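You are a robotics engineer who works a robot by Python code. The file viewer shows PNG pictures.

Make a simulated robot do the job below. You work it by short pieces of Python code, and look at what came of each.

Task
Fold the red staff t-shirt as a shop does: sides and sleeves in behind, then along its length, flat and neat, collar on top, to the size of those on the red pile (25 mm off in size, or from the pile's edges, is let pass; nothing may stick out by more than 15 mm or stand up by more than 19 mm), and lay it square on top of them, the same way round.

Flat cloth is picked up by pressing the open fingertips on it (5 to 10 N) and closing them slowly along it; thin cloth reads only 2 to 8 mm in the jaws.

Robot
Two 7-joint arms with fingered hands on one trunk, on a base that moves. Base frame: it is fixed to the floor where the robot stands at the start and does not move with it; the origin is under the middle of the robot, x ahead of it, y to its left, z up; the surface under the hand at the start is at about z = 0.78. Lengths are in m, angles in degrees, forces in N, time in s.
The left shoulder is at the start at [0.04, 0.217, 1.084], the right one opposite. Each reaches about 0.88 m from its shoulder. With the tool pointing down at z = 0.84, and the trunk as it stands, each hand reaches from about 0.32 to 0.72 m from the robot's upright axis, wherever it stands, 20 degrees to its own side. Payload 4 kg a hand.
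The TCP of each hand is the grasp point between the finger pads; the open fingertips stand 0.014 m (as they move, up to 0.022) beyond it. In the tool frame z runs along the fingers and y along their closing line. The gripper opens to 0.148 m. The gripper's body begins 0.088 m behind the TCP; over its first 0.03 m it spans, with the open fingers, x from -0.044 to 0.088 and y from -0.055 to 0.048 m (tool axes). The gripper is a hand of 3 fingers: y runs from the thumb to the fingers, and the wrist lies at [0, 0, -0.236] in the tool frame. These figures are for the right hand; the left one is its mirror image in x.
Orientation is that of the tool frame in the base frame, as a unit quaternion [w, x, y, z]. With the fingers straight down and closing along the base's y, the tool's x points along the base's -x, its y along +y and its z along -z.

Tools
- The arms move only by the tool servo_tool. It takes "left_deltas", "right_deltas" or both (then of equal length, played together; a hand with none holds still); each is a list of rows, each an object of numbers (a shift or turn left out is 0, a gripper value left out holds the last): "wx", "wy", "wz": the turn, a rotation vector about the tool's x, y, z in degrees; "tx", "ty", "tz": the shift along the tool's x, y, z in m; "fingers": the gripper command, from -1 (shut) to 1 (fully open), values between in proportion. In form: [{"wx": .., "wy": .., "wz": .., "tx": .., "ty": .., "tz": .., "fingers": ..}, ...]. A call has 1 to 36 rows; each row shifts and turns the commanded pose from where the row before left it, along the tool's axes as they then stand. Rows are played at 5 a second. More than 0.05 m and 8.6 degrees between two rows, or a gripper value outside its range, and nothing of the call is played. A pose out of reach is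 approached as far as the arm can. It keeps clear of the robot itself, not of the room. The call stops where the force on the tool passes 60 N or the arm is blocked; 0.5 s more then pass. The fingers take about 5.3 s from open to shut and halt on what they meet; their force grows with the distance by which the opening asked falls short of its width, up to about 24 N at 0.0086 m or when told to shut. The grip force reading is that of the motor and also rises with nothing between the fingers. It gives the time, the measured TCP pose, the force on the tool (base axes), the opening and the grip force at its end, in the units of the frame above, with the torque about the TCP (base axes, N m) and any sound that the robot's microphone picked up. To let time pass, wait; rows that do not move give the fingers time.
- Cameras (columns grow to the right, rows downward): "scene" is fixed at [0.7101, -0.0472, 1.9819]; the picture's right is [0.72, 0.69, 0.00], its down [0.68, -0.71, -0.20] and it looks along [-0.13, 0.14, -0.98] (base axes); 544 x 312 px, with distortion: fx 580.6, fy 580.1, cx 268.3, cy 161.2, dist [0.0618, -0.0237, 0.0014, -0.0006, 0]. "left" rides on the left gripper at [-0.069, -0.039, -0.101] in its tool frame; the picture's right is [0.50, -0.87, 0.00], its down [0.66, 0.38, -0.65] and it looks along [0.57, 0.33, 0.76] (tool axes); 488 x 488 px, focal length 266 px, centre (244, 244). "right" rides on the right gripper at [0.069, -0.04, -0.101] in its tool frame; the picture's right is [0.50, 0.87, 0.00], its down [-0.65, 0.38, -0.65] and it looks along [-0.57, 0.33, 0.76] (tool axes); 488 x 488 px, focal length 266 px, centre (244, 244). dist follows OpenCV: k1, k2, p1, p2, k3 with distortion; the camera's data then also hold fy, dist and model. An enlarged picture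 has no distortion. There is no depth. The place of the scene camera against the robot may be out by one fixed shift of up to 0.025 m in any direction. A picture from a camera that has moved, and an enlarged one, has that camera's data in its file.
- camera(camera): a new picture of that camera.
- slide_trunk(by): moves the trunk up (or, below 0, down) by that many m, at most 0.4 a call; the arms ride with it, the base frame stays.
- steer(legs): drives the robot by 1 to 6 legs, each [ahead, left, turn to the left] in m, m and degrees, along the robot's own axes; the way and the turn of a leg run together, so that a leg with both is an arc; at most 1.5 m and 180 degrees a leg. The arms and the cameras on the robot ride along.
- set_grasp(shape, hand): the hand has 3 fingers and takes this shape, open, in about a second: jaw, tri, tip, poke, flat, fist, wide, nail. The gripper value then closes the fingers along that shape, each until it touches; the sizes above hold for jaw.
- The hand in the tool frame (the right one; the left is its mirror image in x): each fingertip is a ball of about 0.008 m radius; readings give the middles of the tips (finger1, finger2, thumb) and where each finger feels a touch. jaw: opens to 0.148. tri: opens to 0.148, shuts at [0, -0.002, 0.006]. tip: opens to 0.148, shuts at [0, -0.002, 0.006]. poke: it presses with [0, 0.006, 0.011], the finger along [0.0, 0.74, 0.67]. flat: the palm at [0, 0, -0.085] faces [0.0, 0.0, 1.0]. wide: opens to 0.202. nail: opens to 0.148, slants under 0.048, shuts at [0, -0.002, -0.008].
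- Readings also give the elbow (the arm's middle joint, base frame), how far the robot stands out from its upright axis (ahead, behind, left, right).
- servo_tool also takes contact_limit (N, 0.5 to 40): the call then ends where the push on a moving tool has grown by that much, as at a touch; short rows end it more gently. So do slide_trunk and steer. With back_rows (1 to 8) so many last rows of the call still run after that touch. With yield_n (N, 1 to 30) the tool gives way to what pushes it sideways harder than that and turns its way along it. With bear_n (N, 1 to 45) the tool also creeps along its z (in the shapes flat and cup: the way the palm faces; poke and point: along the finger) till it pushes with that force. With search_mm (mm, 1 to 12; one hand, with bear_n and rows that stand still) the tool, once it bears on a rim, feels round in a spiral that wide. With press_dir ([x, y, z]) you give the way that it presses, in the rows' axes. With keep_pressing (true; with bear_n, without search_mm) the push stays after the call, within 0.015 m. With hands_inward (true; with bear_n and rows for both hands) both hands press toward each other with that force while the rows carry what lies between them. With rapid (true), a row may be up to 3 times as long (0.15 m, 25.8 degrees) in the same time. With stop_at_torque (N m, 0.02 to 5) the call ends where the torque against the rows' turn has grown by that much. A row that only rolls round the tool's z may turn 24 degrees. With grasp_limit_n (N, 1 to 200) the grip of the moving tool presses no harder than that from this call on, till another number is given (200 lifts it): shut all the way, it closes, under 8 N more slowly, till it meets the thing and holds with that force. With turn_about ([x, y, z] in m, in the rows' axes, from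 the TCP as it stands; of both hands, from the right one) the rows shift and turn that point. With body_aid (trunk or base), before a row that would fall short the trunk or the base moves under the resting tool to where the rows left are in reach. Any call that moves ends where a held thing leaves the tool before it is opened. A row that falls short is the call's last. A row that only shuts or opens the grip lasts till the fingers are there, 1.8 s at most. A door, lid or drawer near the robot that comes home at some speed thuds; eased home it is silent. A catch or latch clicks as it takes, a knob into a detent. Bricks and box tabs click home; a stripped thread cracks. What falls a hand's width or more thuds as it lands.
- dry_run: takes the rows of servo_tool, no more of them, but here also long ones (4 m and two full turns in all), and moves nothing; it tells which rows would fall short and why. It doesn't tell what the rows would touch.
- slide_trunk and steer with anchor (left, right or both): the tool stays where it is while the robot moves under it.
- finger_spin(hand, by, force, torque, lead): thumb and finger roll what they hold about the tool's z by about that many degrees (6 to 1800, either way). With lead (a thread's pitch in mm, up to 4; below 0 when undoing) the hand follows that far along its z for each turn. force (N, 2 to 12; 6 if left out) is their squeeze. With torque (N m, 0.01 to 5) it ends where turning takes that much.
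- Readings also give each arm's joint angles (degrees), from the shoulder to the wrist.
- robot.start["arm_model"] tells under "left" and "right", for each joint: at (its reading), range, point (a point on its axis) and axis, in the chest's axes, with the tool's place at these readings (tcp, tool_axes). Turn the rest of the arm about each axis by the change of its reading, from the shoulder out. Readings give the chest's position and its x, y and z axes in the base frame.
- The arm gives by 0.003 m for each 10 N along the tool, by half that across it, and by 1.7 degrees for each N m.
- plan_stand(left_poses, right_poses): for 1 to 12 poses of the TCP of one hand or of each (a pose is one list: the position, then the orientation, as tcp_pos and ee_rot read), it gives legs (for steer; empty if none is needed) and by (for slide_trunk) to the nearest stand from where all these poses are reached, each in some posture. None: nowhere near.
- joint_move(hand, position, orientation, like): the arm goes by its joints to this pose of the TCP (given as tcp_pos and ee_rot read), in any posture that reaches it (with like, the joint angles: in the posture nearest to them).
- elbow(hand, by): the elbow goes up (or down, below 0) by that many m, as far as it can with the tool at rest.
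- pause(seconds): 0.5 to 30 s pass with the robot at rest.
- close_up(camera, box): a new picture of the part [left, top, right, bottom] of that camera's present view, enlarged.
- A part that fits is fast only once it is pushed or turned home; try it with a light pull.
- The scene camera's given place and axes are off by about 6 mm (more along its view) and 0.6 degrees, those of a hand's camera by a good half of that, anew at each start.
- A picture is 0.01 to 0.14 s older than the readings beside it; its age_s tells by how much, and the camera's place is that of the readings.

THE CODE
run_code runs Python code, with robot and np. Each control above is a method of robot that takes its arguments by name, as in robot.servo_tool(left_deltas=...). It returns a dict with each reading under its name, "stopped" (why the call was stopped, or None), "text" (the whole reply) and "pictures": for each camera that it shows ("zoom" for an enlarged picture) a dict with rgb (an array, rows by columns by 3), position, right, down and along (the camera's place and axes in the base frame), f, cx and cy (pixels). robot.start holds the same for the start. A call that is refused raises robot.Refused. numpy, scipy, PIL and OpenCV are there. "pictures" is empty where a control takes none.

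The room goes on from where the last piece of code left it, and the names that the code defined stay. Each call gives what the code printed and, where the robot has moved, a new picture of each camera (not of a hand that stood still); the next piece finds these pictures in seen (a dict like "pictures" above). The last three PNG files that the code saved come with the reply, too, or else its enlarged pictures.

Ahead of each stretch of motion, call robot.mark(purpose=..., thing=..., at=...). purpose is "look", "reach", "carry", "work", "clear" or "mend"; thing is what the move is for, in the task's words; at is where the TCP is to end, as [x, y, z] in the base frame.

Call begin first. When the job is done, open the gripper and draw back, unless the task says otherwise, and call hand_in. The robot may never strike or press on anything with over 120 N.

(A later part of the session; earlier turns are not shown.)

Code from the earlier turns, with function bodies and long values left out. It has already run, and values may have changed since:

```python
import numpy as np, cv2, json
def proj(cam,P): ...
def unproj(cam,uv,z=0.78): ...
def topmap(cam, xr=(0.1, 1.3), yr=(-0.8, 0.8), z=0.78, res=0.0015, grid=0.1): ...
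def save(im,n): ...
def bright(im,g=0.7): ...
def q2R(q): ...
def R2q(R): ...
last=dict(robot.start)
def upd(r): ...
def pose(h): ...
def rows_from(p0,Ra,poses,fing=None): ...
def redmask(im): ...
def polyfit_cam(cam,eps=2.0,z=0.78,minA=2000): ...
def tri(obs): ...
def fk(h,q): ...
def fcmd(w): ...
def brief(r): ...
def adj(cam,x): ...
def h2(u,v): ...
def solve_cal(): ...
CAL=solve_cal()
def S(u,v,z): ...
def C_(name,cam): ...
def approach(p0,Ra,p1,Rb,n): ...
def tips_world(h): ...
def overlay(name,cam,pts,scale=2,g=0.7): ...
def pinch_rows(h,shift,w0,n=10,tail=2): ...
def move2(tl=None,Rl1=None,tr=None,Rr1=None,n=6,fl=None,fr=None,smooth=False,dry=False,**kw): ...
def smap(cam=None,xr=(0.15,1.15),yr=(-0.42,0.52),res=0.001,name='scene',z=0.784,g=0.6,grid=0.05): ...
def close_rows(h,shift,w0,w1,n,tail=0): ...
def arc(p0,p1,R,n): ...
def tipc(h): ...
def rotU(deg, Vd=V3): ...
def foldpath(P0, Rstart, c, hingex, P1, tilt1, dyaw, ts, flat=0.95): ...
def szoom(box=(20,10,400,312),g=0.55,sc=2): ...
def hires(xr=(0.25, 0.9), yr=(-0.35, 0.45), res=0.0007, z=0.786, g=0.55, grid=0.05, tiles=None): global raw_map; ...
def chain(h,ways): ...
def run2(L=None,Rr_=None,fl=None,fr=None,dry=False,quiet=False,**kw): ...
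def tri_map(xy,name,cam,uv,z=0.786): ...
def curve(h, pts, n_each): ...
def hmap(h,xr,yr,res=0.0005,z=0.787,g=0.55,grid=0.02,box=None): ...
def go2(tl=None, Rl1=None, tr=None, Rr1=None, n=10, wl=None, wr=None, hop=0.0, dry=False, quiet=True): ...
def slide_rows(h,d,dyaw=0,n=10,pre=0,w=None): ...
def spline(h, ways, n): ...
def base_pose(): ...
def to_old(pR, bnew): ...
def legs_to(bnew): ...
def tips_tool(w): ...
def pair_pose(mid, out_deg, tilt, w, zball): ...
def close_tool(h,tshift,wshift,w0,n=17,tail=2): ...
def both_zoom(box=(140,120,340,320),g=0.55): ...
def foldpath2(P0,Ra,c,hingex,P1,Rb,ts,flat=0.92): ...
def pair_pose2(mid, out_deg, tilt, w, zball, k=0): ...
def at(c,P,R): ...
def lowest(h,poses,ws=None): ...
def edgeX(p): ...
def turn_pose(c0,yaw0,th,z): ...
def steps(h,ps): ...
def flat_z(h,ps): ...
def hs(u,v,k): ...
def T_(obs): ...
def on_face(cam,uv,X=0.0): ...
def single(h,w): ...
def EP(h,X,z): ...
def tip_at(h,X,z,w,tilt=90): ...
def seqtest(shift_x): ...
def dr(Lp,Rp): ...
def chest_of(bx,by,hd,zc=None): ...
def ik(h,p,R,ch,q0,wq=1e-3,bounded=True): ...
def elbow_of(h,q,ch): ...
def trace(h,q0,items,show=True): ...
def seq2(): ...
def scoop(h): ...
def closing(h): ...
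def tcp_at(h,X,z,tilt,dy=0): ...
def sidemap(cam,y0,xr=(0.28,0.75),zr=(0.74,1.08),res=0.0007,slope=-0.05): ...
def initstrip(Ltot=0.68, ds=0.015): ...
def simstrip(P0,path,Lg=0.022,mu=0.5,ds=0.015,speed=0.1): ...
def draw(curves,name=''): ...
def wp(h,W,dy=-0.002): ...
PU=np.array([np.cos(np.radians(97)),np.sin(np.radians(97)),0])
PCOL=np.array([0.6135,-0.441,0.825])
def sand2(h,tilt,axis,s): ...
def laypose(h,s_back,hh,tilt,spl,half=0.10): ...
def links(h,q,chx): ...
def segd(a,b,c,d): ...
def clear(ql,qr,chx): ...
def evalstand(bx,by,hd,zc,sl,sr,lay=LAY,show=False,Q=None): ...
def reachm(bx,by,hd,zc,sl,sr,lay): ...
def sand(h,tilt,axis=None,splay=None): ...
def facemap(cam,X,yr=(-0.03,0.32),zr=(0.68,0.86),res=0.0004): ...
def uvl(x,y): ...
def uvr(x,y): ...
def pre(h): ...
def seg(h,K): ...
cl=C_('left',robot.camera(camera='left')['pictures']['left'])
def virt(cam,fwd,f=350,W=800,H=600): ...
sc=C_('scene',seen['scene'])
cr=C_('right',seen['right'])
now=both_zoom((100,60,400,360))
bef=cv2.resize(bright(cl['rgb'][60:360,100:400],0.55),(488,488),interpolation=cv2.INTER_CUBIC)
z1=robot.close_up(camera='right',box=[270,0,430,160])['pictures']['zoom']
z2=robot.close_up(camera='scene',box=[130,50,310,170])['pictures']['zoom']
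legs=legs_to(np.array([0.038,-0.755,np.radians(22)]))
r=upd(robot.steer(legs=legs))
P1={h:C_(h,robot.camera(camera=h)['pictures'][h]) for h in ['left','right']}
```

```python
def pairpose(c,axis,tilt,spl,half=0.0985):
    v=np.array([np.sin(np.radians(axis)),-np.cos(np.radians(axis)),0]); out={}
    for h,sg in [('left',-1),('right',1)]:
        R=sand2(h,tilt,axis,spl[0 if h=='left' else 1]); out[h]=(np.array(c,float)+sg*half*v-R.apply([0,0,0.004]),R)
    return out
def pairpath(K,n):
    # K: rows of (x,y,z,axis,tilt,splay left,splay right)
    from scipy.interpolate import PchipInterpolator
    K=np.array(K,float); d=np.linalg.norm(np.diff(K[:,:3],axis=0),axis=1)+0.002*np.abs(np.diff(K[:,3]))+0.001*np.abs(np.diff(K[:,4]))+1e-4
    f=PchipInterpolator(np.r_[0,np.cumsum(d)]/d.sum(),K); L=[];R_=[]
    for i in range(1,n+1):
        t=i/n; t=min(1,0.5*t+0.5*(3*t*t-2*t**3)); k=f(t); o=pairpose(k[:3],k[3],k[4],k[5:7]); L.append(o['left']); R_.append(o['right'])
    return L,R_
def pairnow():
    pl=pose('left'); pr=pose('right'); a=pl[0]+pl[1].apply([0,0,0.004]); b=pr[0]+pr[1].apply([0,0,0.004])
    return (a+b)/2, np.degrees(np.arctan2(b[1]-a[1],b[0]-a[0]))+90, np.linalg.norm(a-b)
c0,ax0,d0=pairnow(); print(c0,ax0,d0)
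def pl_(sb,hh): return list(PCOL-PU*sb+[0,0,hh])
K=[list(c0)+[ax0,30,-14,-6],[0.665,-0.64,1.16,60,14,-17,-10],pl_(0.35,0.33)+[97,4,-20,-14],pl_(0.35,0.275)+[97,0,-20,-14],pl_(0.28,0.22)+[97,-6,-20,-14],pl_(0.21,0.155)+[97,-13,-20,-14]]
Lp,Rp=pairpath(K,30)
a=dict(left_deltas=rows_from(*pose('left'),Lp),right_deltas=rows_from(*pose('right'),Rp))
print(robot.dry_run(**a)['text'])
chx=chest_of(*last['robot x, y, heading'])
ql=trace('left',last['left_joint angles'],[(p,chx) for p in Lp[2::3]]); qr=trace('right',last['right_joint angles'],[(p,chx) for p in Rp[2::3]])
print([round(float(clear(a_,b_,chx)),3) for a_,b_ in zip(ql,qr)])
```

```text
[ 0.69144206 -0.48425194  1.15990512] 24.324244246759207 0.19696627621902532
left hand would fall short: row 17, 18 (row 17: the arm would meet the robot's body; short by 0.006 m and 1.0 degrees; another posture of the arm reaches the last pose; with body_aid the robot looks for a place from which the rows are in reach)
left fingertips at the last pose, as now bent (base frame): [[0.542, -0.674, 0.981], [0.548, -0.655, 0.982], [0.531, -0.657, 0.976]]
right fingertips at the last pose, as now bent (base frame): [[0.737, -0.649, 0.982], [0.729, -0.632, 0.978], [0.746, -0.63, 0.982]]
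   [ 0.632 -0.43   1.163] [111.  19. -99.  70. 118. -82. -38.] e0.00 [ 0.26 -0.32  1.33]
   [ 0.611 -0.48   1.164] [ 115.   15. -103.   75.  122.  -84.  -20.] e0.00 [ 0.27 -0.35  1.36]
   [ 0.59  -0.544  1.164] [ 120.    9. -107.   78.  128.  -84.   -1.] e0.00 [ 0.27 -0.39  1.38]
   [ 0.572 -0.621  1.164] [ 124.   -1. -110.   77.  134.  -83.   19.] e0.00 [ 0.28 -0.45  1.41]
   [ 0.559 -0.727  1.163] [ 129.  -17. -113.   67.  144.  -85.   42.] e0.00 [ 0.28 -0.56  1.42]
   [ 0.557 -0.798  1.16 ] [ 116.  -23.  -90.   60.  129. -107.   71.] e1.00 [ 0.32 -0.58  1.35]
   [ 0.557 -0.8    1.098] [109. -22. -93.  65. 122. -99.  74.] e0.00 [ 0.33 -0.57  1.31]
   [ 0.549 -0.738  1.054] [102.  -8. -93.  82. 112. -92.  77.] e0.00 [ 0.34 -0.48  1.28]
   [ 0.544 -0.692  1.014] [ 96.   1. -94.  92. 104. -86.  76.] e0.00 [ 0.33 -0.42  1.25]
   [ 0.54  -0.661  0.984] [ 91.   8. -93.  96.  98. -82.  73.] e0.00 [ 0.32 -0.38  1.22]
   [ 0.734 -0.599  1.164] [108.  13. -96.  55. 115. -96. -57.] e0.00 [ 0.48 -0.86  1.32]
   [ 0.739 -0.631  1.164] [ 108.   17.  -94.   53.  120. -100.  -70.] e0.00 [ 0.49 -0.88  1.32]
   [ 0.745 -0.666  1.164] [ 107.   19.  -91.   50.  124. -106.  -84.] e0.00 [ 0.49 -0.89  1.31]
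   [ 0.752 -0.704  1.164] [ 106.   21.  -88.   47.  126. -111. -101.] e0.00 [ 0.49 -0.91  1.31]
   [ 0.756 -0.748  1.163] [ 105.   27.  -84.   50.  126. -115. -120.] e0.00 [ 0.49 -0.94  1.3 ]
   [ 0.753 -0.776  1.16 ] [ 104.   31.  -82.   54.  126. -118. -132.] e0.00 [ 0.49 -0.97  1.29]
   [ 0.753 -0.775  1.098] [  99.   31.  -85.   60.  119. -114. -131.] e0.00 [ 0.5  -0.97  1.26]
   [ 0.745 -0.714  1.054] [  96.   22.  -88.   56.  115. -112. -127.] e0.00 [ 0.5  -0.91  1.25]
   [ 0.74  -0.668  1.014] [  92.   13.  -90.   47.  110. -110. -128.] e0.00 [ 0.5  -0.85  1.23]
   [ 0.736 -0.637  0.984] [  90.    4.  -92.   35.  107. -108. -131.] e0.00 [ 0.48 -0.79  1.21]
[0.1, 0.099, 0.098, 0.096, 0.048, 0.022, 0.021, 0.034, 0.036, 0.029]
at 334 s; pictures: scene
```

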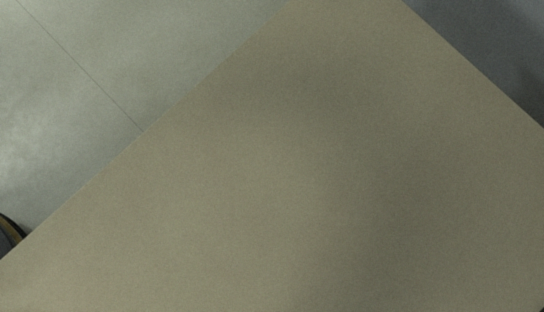

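```python
K=[list(c0)+[ax0,30,-14,-6],[0.665,-0.615,1.16,62,13,-17,-10],pl_(0.28,0.33)+[97,-3,-20,-14]]
Lp,Rp=pairpath(K,26); t=dr(Lp,Rp); print(t,steps('left',Lp))
VIEWS=[P1['left'],P1['right']]
if t.startswith('every row'):
    robot.mark(purpose='carry',thing='folded red t-shirt to the red pile',at=[float(v) for v in Rp[-1][0]])
    r=run2(Lp,Rp)
    P2={h:C_(h,robot.camera(camera=h)['pictures'][h]) for h in ['left','right']}
    save(np.hstack([bright(topmap(P2[h],(0.42,0.88),(-0.88,-0.36),0.825,0.0007,0.05),0.6) for h in ['left','right']]),'a.png')
```

```text
every row is in reach (np.float64(0.0172), np.float64(3.8))
left [0.5476, -0.7307, 1.1583] yaw -114.1 z [ 0.35 -0.   -0.94] F [-0.7, -0.1, -1.5] w 0.0152 gf 14.8 q [130.2, -11.2, -110.5, 77.4, 139.7, -76.7, 58.9]
    tips [[-0.0127, 0.0038, 0.0057], [0.0069, 0.0054, 0.0032], [-0.0007, -0.0115, 0.003]] []
right [0.7438, -0.7071, 1.1586] yaw -231.8 z [ 0.24 -0.03 -0.97] F [-0.1, -1.0, -0.6] w 0.0163 gf 14.9 q [106.3, 19.0, -86.7, 49.0, 125.9, -122.2, -125.3]
    tips [[0.0093, 0.0088, 0.0047], [-0.0102, 0.0026, 0.0027], [-0.0001, -0.012, 0.002]] []
t 340.5 stopped None base [0.0258, -0.7442, 21.2]
at 341 s; pictures: scene, right, left, a.png
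```

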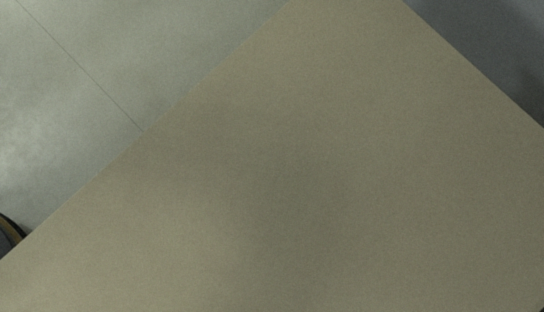

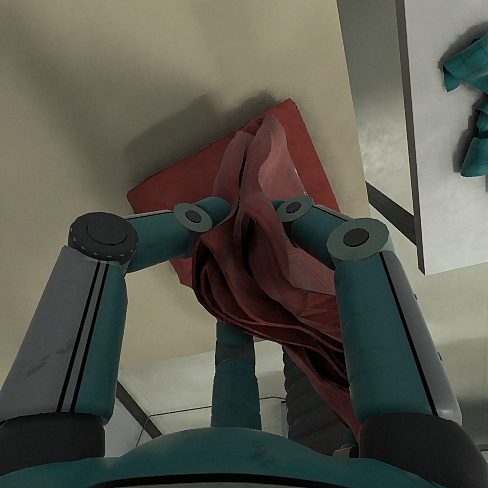

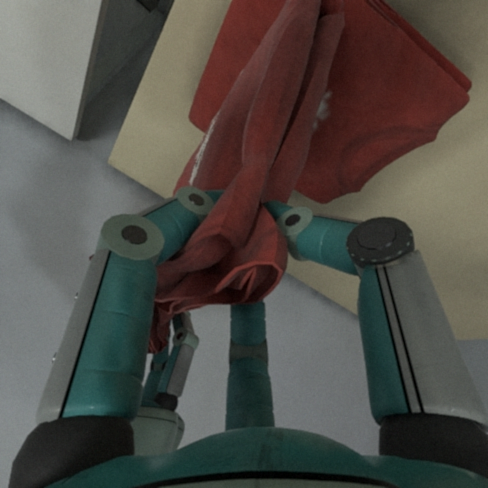

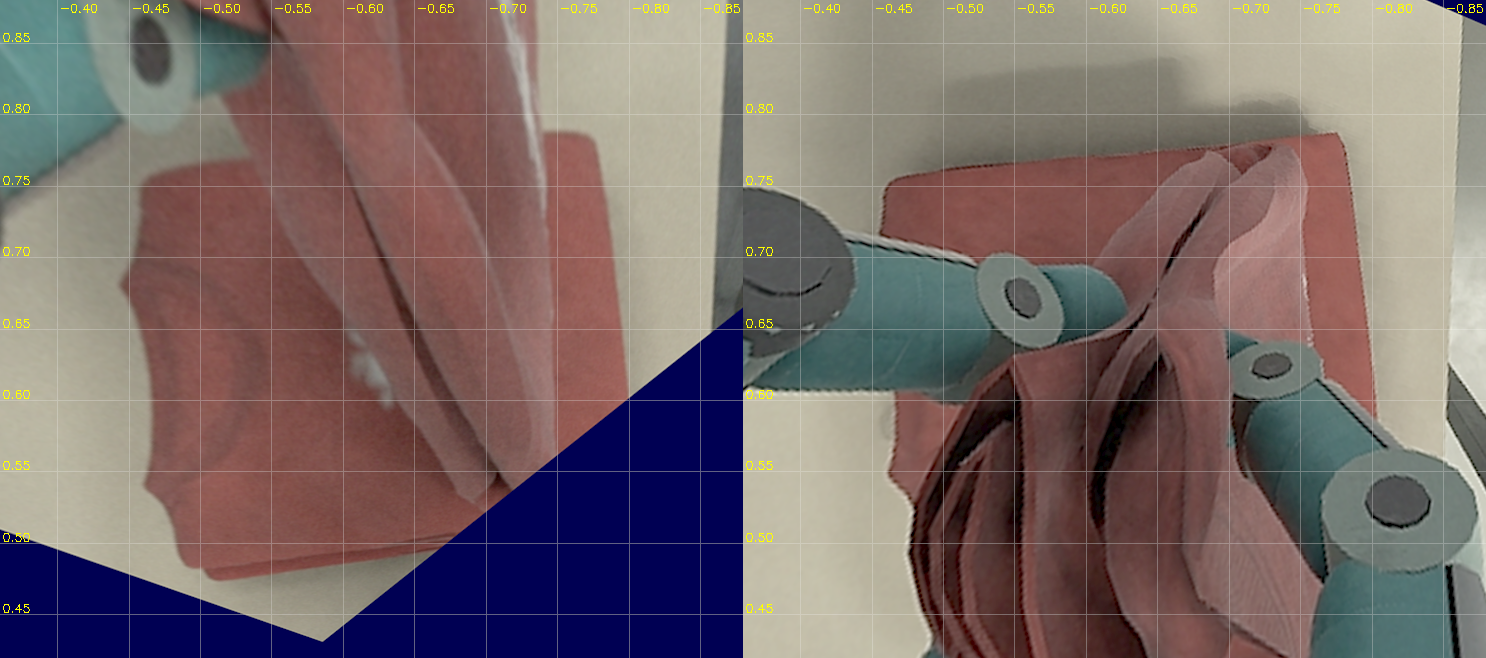

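```python
Z={}
for k,(h,box) in {'l1':('left',[290,50,488,248]),'l2':('left',[140,0,300,160]),'r1':('right',[110,150,250,290]),'r2':('right',[230,70,370,210])}.items():
    Z[k]=C_(h,robot.close_up(camera=h,box=box)['pictures']['zoom'])
save(np.hstack([cv2.resize(bright(Z[k]['rgb'],0.55),None,fx=1.5,fy=1.5,interpolation=cv2.INTER_CUBIC) for k in ['l1','l2']]),'a.png')
save(np.hstack([cv2.resize(bright(Z[k]['rgb'],0.55),None,fx=1.5,fy=1.5,interpolation=cv2.INTER_CUBIC) for k in ['r1','r2']]),'b.png')
print(P2['left']['position'],P2['right']['position'],P1['left']['position'],P1['right']['position'])
```

```text
[ 0.45335078 -0.77902966  1.23274481] [ 0.78947035 -0.73704672  1.2741871 ] [ 0.54212419 -0.34159185  1.21464889] [ 0.67170166 -0.6626074   1.23537439]
at 341 s; pictures: a.png, b.png
```

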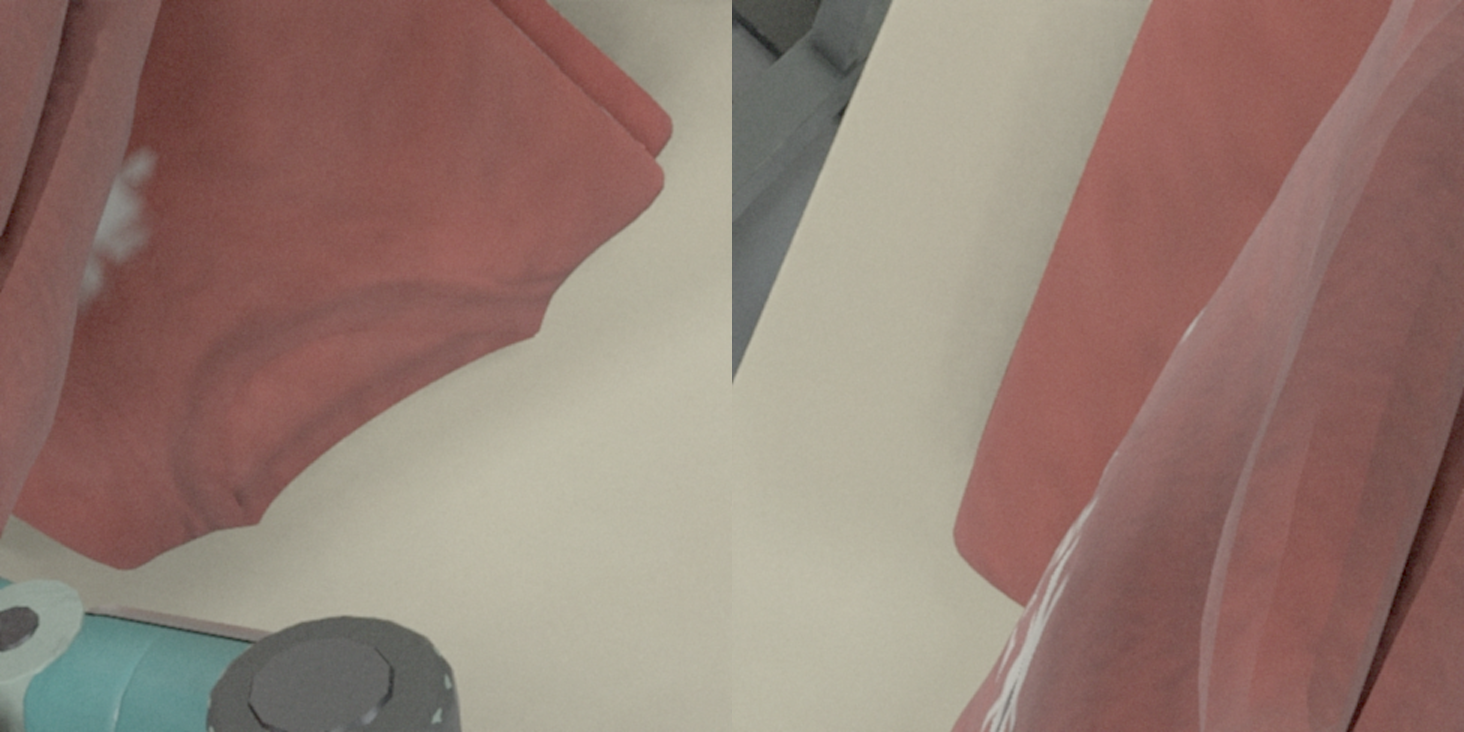

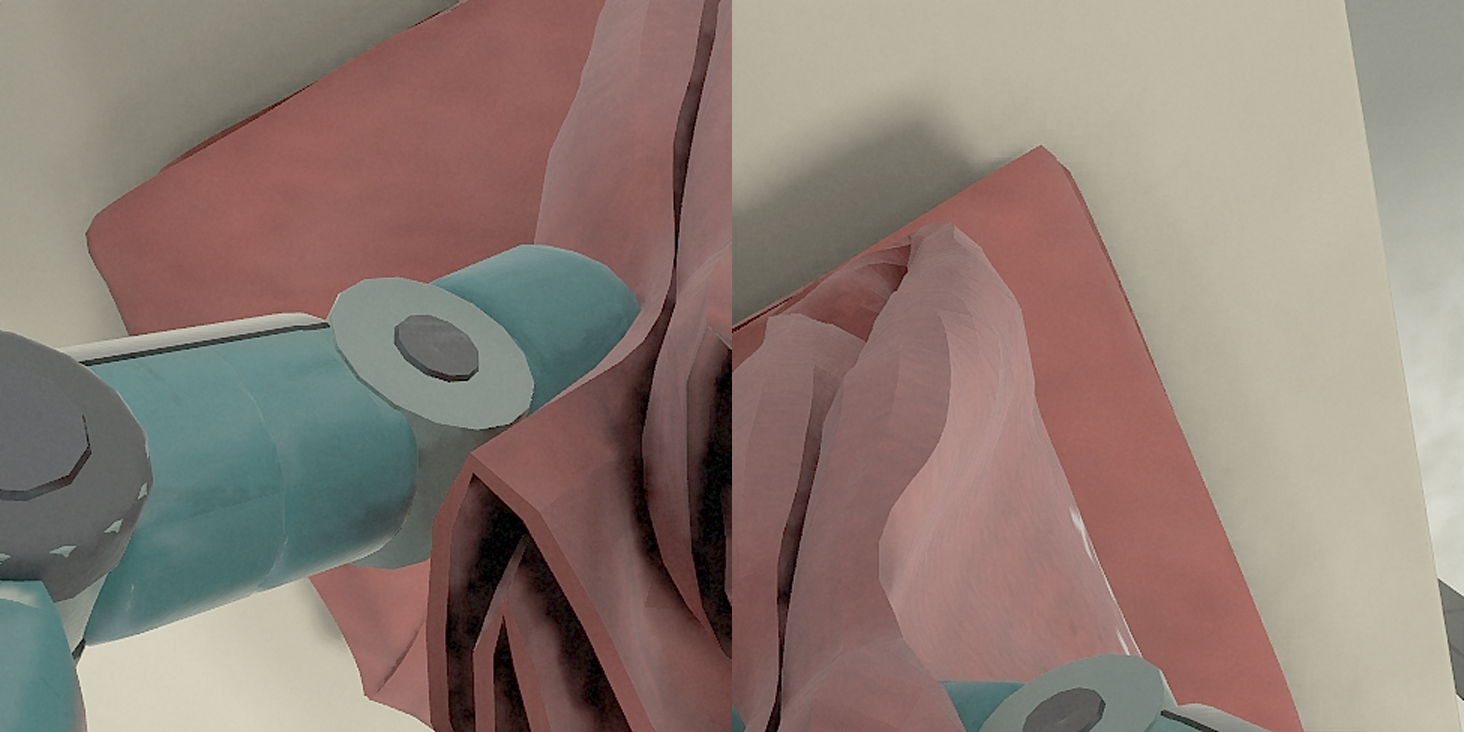

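```python
pts={}
for nm,obs in [('near tip',[(Z['l1'],uvl(538,336)),(Z['r1'],uvl(366,697))]),('far tip',[(Z['l1'],uvl(258,524)),(P1['right'],(392,151))]),('far shoulder',[(Z['l1'],uvl(128,569)),(Z['r1'],uvl(88,230))]),('far fold',[(Z['l2'],uvr(957,548)),(Z['r2'],uvr(1045,148)),(P1['left'],(81,189))])]:
    X,e=tri(obs); pts[nm]=X; print(nm,np.round(X,4),e)
for z in [0.82,0.83]:
    print(z,'near shoulder',np.round(unproj(Z['l1'],[uvl(664,178)],z),4),'near edge',np.round(unproj(Z['l1'],[uvl(494,2)],z),4),'lower shirt corner',np.round(unproj(Z['l1'],[uvl(673,128)],z-0.012),4))
PANG=96.5
PU=np.array([np.cos(np.radians(PANG)),np.sin(np.radians(PANG)),0]); PV=np.array([PU[1],-PU[0],0])
PCOL=np.array([0.614,-0.451,0.825])
def pmap(cam,z=0.825,ur=(-0.41,0.06),vr=(-0.19,0.19),res=0.0007,g=0.6,grid=0.05,outline=True):
    # picture: up = toward the collar, right = far side; origin = middle of the pile's collar tips
    us=np.arange(ur[1],ur[0],-res); vs=np.arange(vr[0],vr[1],res); U_,V_=np.meshgrid(us,vs,indexing='ij')
    P=np.r_[PCOL[:2],z]+U_[...,None]*PU+V_[...,None]*PV; uv=proj(cam,P).astype(np.float32)
    im=np.ascontiguousarray(bright(cv2.remap(cam['rgb'],uv[...,0],uv[...,1],cv2.INTER_CUBIC),g)); ov=im.copy()
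    for gu in np.arange(np.ceil(ur[0]/grid)*grid,ur[1],grid):
        r_=int(round((ur[1]-gu)/res)); cv2.line(ov,(0,r_),(im.shape[1],r_),(255,255,255),1); cv2.putText(im,'%.2f'%gu,(2,r_-2),0,0.4,(255,255,0),1)
    for gv in np.arange(np.ceil(vr[0]/grid)*grid,vr[1],grid):
        c_=int(round((gv-vr[0])/res)); cv2.line(ov,(c_,0),(c_,im.shape[0]),(255,255,255),1); cv2.putText(im,'%.2f'%gv,(c_+2,12),0,0.4,(255,255,0),1)
    im=cv2.addWeighted(im,0.85,ov,0.15,0)
    if outline:
        o=np.array(POUT); cv2.polylines(im,[np.int32(np.round(np.c_[(o[:,1]-vr[0])/res,(ur[1]-o[:,0])/res]))],True,(0,255,255),1)
    return im
def puv(p): d=np.array(p)-PCOL; return np.round([d@PU,d@PV,p[2]],4)
for k,v in pts.items(): print(k,puv(v))
POUT=[(0,-0.07),(-0.022,-0.135),(-0.345,-0.135),(-0.345,0.138),(-0.022,0.138),(0,0.07),(-0.012,0)]
save(np.hstack([pmap(P2['left']),pmap(P2['right']),pmap(P1['left'])]),'a.png')
```

```text
near tip [ 0.5412 -0.4534  0.8169] [array([-2.1, -2.2]), array([-2.4,  2.2])]
far tip [ 0.69   -0.4295  0.8092] [array([-1.5, -0.9]), array([0.2, 0.9])]
far shoulder [ 0.7515 -0.4615  0.8263] [array([-1.5, -1.6]), array([-3. ,  2.1])]
far fold [ 0.7863 -0.7742  0.8244] [array([-3.8, -0.8]), array([-6.1,  0.9]), array([-0.8, -0.2])]
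0.82 near shoulder [[ 0.4832 -0.4879  0.82  ]] near edge [[ 0.4925 -0.5848  0.82  ]] lower shirt corner [[ 0.475 -0.496  0.808]]
0.83 near shoulder [[ 0.4824 -0.495   0.83  ]] near edge [[ 0.4916 -0.5895  0.83  ]] lower shirt corner [[ 0.4745 -0.5027  0.818 ]]
near tip [ 0.0058 -0.0726  0.8169]
far tip [0.0128 0.0779 0.8092]
far shoulder [-0.026   0.1354  0.8263]
far fold [-0.3406  0.1347  0.8244]
at 341 s; pictures: a.png
```

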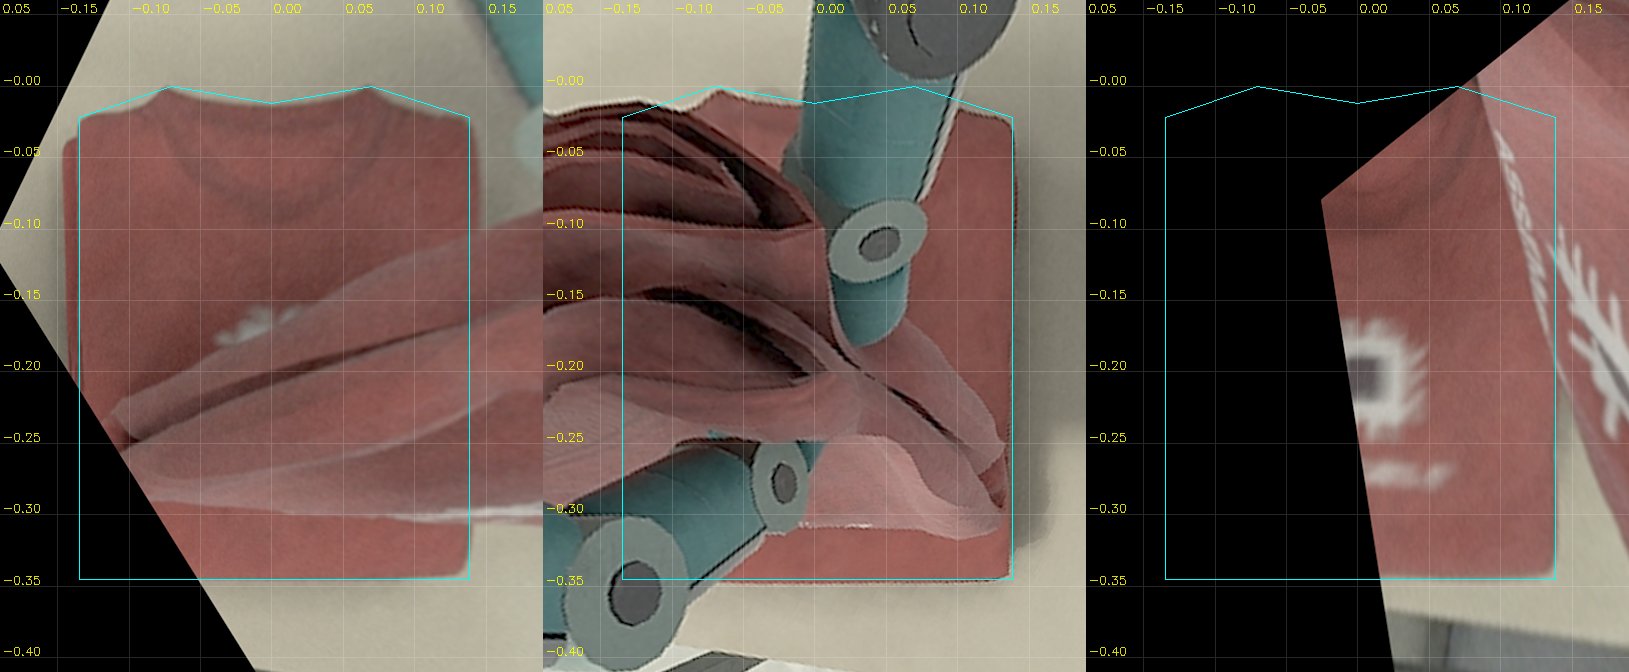

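```python
POUT=[(0.005,-0.073),(-0.022,-0.137),(-0.346,-0.137),(-0.346,0.138),(-0.022,0.138),(0.005,0.073),(-0.010,0)]
c0,ax0,d0=pairnow(); print(puv(c0),ax0,d0)
def pl_(u,hh,v=-0.001): return list(PCOL+PU*u+PV*v+[0,0,hh])
K=[list(c0)+[ax0,-3,-20,-14],pl_(-0.335,0.31)+[PANG,-7,-20,-14],pl_(-0.347,0.277)+[PANG,-9,-20,-14]]
Lp,Rp=pairpath(K,12); t=dr(Lp,Rp); print(t,steps('left',Lp))
def look():
    global PC
    PC={h:C_(h,robot.camera(camera=h)['pictures'][h]) for h in ['left','right']}
    save(np.hstack([pmap(PC[h]) for h in ['left','right']]),'a.png')
if t.startswith('every row'):
    robot.mark(purpose='carry',thing='folded red t-shirt onto the red pile',at=[float(v) for v in Rp[-1][0]])
    r=run2(Lp,Rp); look()
    save(both_zoom((120,0,400,280)),'b.png')
```

```text
[-0.27    0.0023  1.1546] 96.84526267524689 0.19719831971825552
every row is in reach (np.float64(0.0105), np.float64(0.7))
left [0.5542, -0.8075, 1.106] yaw -111.9 z [ 0.35 -0.11 -0.93] F [-0.4, -0.6, -1.1] w 0.015 gf 15.1 q [122.5, -18.1, -107.7, 74.0, 130.8, -70.5, 65.2]
    tips [[-0.0127, 0.0038, 0.0057], [0.0069, 0.0054, 0.0032], [-0.0007, -0.0115, 0.003]] []
right [0.7498, -0.7837, 1.1052] yaw -231.3 z [ 0.26 -0.12 -0.96] F [-0.2, -0.8, 0.1] w 0.0163 gf 14.5 q [101.9, 30.0, -88.2, 63.5, 120.8, -121.4, -123.5]
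    tips [[0.0093, 0.0088, 0.0047], [-0.0102, 0.0026, 0.0027], [-0.0001, -0.012, 0.002]] []
t 344.2 stopped None base [0.0258, -0.7442, 21.2]
at 344 s; pictures: scene, right, left, a.png, b.png
```

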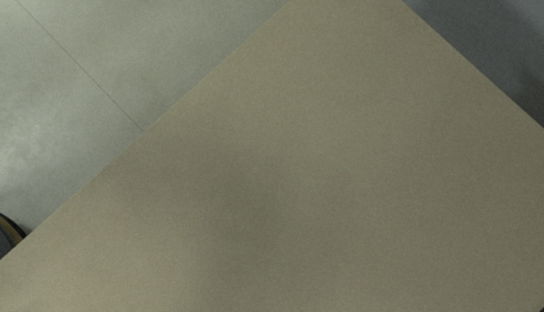

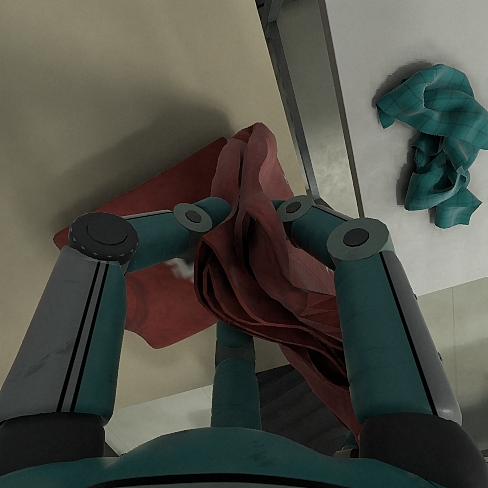

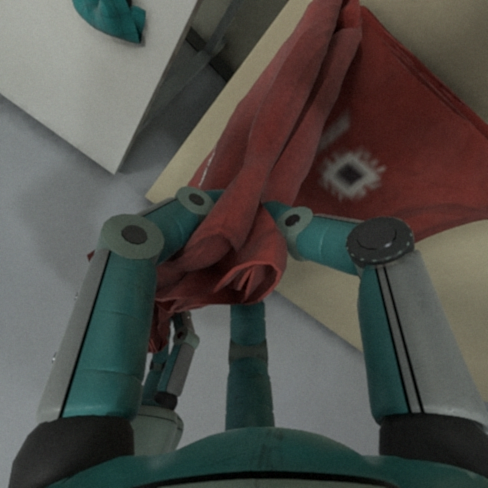

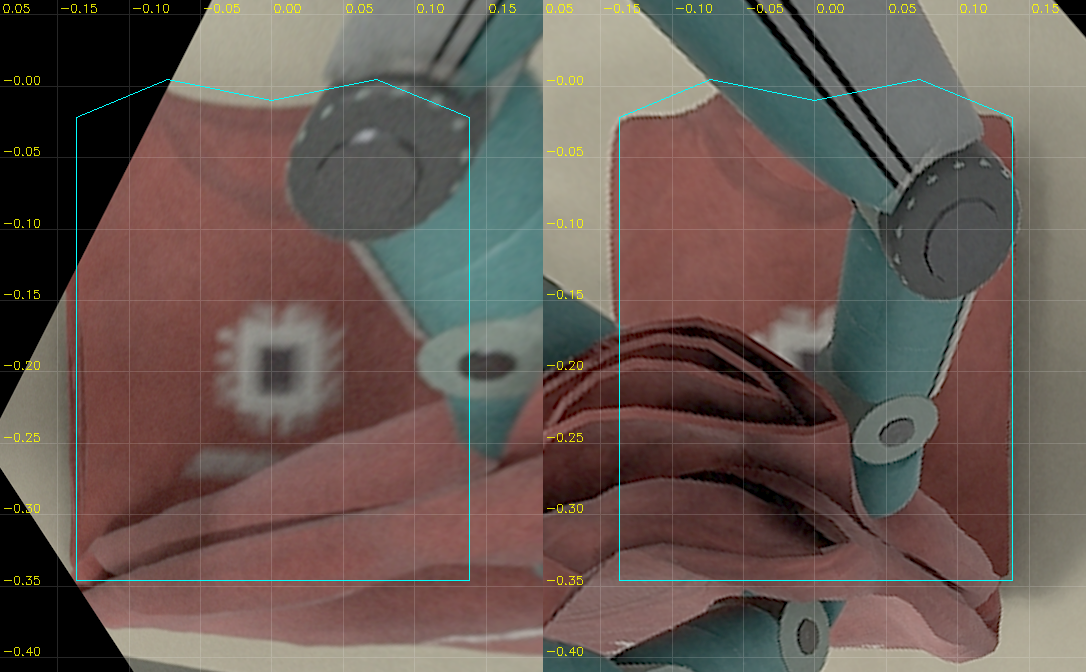

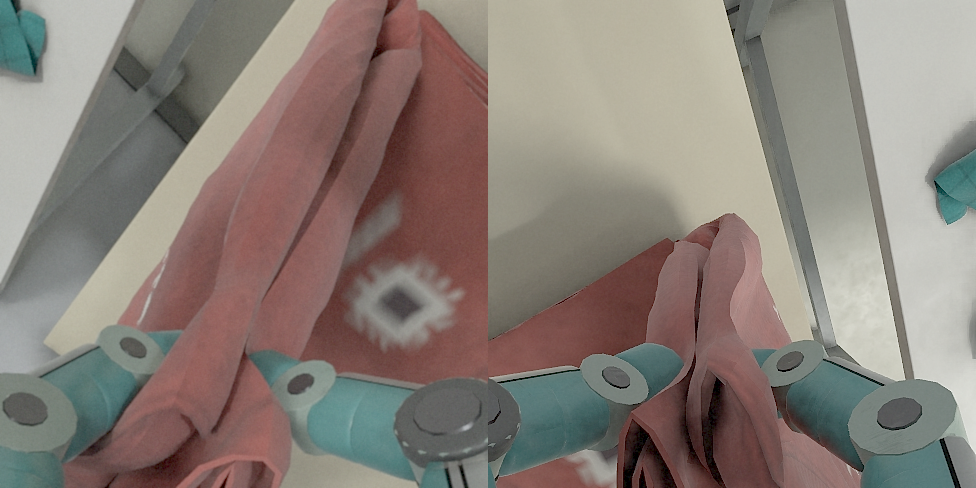

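```python
c0,ax0,d0=pairnow(); print(puv(c0),ax0,d0)
K=[list(c0)+[ax0,-9,-20,-14],pl_(-0.312,0.266,0.001)+[PANG,-9,-20,-14],pl_(-0.26,0.232,0.001)+[PANG,-11,-20,-15],pl_(-0.205,0.18,0.001)+[PANG,-13,-21,-16]]
Lp,Rp=pairpath(K,16); t=dr(Lp,Rp); print(t,steps('left',Lp))
if t.startswith('every row'):
    robot.mark(purpose='carry',thing='folded red t-shirt onto the red pile',at=[float(v) for v in Rp[-1][0]])
    r=run2(Lp,Rp); look()
    save(both_zoom((120,0,400,280)),'b.png')
```

```text
[-3.4730e-01 -1.0000e-04  1.1018e+00] 96.93918804677935 0.1966639888603113
every row is in reach (np.float64(0.0138), np.float64(0.6))
left [0.5394, -0.6654, 1.0081] yaw -111.1 z [ 0.38 -0.17 -0.91] F [-0.8, -0.3, -0.8] w 0.0152 gf 15.0 q [114.2, 2.8, -117.6, 99.4, 103.8, -52.6, 69.9]
    tips [[-0.0127, 0.0038, 0.0057], [0.0069, 0.0054, 0.0032], [-0.0007, -0.0115, 0.003]] []
right [0.7345, -0.6433, 1.0096] yaw -230.9 z [ 0.29 -0.18 -0.94] F [-0.2, -1.1, -0.1] w 0.0163 gf 15.2 q [93.3, 9.3, -91.9, 48.4, 109.1, -111.6, -121.8]
    tips [[0.0093, 0.0088, 0.0047], [-0.0102, 0.0026, 0.0027], [-0.0001, -0.012, 0.002]] []
t 348.9 stopped None base [0.0258, -0.7442, 21.2]
at 349 s; pictures: scene, right, left, a.png, b.png
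```

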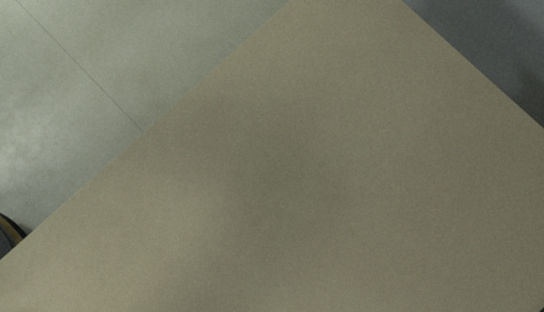

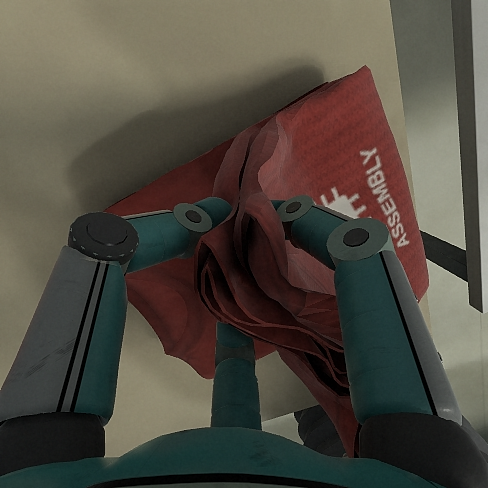

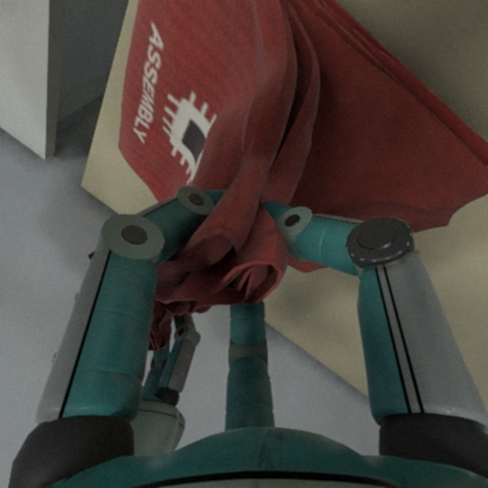

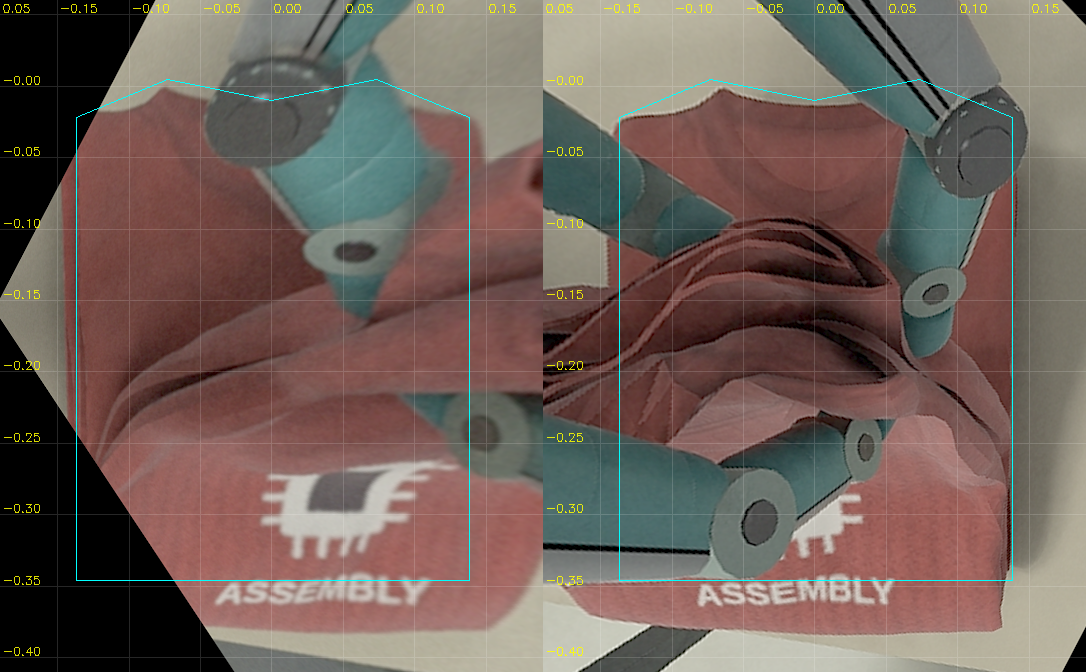

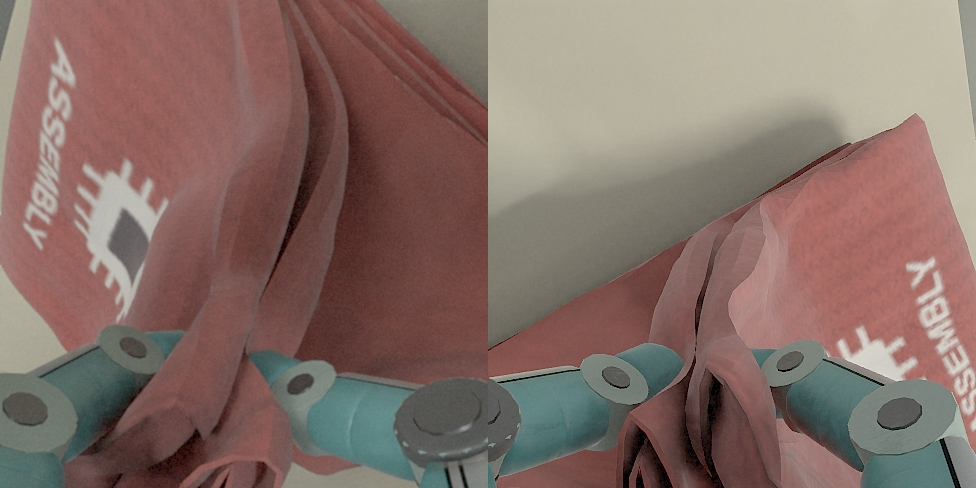

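```python
LAYB=[(0.205,0.18,-13),(0.13,0.10,-22),(0.077,0.038,-30),(0.02,0.036,-18),(-0.035,0.045,-8),(-0.05,0.10,0)]
Qn={h:np.array(last[h+'_joint angles']) for h in ['left','right']}
for hd in [22,28]:
    print(hd,[(by,evalstand(0.04,by,hd,1.207,-16,-8,LAYB,Q=Qn)) for by in [-0.50,-0.54,-0.58]])
legs=legs_to(np.array([0.04,-0.545,np.radians(24)])); print(legs)
robot.mark(purpose='carry',thing='folded red t-shirt onto the red pile',at=[float(v) for v in pose('right')[0]])
r=upd(robot.steer(legs=legs,anchor='both')); brief(r); look()
c0,ax0,d0=pairnow(); print(puv(c0),ax0,d0)
```

```text
22 [(-0.5, (2.66, [0.066, 0.064, 0.064, 0.067, 0.069, 0.072], 50)), (-0.54, (0.16, [0.047, 0.064, 0.054, 0.057, 0.056, 0.066], 36)), (-0.58, (0.54, [0.05, 0.061, 0.017, 0.019, 0.021, -0.005], 2))]
28 [(-0.5, (5.22, [0.081, 0.074, 0.078, 0.082, 0.084, 0.085], 61)), (-0.54, (2.69, [0.077, 0.075, 0.073, 0.076, 0.078, 0.082], 51)), (-0.58, (0.26, [0.064, 0.074, 0.063, 0.065, 0.064, 0.074], 35))]
[[0.08967013601838807, 0.17846423982031387, 2.8000000000000007]]
left [0.5387, -0.6655, 1.0084] yaw -110.9 z [ 0.38 -0.17 -0.91] F [-0.5, -0.5, -0.8] w 0.0152 gf 15.2 q [114.6, -19.4, -112.7, 86.2, 108.9, -56.1, 78.4]
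    tips [[-0.0127, 0.0038, 0.0057], [0.0069, 0.0054, 0.0032], [-0.0007, -0.0115, 0.003]] []
right [0.7337, -0.6426, 1.0098] yaw -230.7 z [ 0.3  -0.18 -0.94] F [-0.1, -1.0, -0.2] w 0.0163 gf 15.1 q [95.2, 38.2, -94.1, 82.1, 110.9, -113.3, -114.3]
    tips [[0.0093, 0.0088, 0.0047], [-0.0102, 0.0026, 0.0027], [-0.0001, -0.012, 0.002]] []
t 352.7 stopped None base [0.0434, -0.5957, 23.5]
[-2.0510e-01  3.0000e-04  1.0054e+00] 96.6967964418777 0.19600268437944243
at 353 s; pictures: scene, a.png
```

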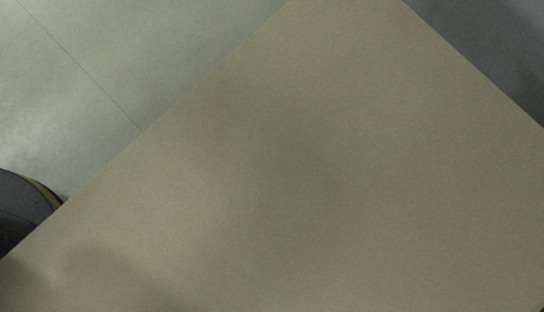

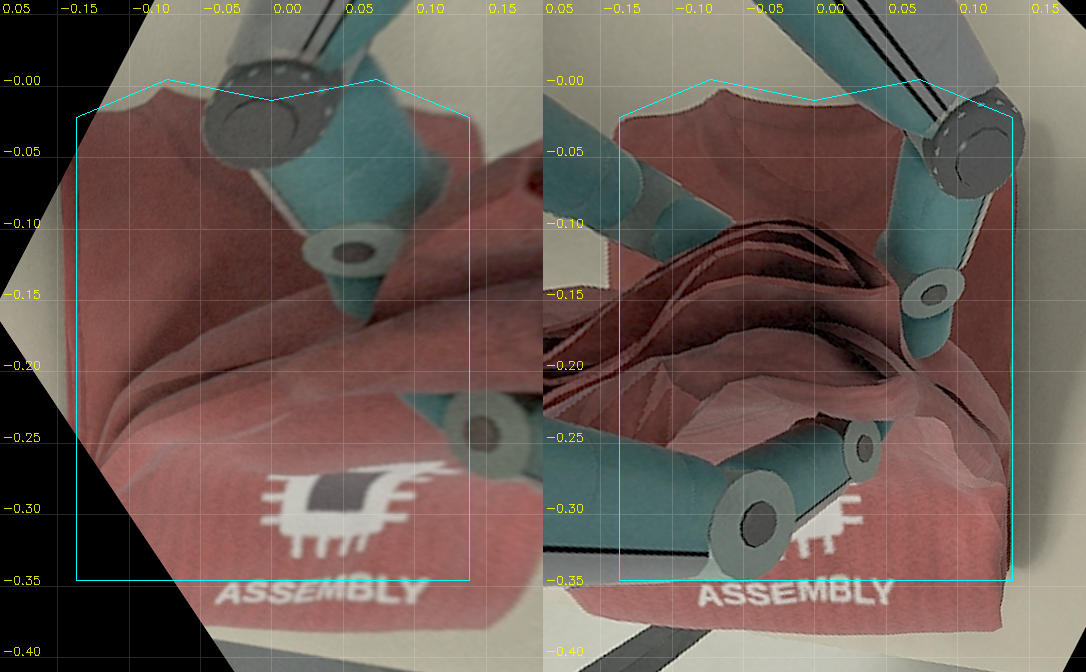

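```python
print(r['text'][-400:])
for sl,sr,tl in [(-18,-14,-28),(-20,-20,-28),(-18,-18,-35)]:
    K=[list(c0)+[ax0,-13,-21,-16],pl_(-0.135,0.108,0.001)+[PANG,tl*0.75,sl,sr],pl_(-0.08,0.04,0.001)+[PANG,tl,sl,sr],pl_(-0.02,0.038,0.001)+[PANG,-14,sl,sr],pl_(0.035,0.045,0.001)+[PANG,0,sl,sr]]
    Lp,Rp=pairpath(K,20); print(sl,sr,tl,dr(Lp,Rp))
    chx=chest_of(*last['robot x, y, heading'])
    qr=trace('right',last['right_joint angles'],[(p,chx) for p in Rp[1::2]],show=False); print([int(q[3]) for q in qr])
```

```text
02]]
right_joint angles: [95.2, 38.2, -94.1, 82.1, 110.9, -113.3, -114.3]
right_elbow: [0.522, -0.844, 1.2339]
trunk travel left (down, up): [-0.379, 0.126]
robot x, y, heading: [0.0434, -0.5957, 23.5]
stands out: [0.67, 0.28, 0.28, 0.49]
chest position: [0.0456, -0.5959, 1.208]
chest axes: [[0.9178, 0.397, -0.0048], [-0.397, 0.9178, 0.0019], [0.0051, 0.0002, 1.0]]
stops so far: 1
cut short: leg 1
-18 -14 -28 every row is in reach
[78, 75, 69, 62, 50, 40, 41, 43, 43, 44]
-20 -20 -28 every row is in reach
[81, 80, 77, 70, 60, 52, 53, 53, 54, 54]
-18 -18 -35 every row is in reach
[80, 77, 72, 63, 50, 39, 47, 51, 52, 51]
at 353 s; pictures: scene
```

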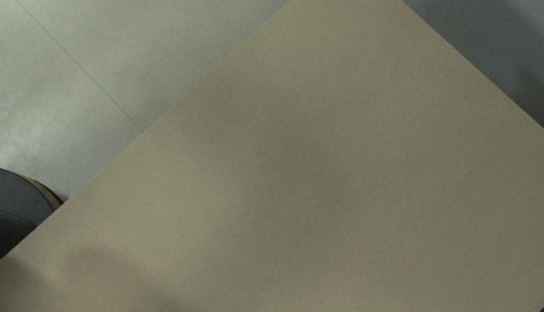

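```python
K=[list(c0)+[ax0,-13,-21,-16],pl_(-0.135,0.112,0.001)+[PANG,-23,-17,-13],pl_(-0.086,0.042,0.001)+[PANG,-30,-15,-12]]
Lp,Rp=pairpath(K,16); t=dr(Lp,Rp); print(t,steps('left',Lp))
if t.startswith('every row'):
    robot.mark(purpose='carry',thing='folded red t-shirt onto the red pile',at=[float(v) for v in Rp[-1][0]])
    r=run2(Lp,Rp); look()
    c0,ax0,d0=pairnow(); print(puv(c0),ax0,d0,[puv(PC[h]['position']) for h in PC])
    save(np.hstack([pmap(PC[h],z=0.855) for h in ['left','right']]),'b.png')
```

```text
every row is in reach (np.float64(0.0142), np.float64(1.5))
left [0.5265, -0.5447, 0.8701] yaw -104.6 z [ 0.31 -0.45 -0.84] F [-1.0, -0.2, -0.5] w 0.015 gf 15.2 q [91.2, 5.5, -118.1, 95.4, 84.2, -34.8, 65.4]
    tips [[-0.0142, 0.0045, 0.0049], [0.0069, 0.0054, 0.0032], [0.0, -0.0099, 0.0034]] []
right [0.7222, -0.5223, 0.8699] yaw -231.9 z [ 0.26 -0.46 -0.85] F [0.5, -1.4, 1.0] w 0.0163 gf 15.0 q [80.2, 3.7, -99.9, 38.5, 101.4, -112.8, -120.8]
    tips [[0.0093, 0.0088, 0.0047], [-0.0102, 0.0026, 0.0027], [-0.0001, -0.012, 0.002]] []
t 356.7 stopped None base [0.0434, -0.5958, 23.5]
[-0.0851  0.0019  0.8666] 96.52148970597364 0.19676073511592918 [array([-0.0776, -0.1905,  0.9603]), array([-0.064 ,  0.1443,  0.9871])]
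at 357 s; pictures: scene, right, left, a.png, b.png
```

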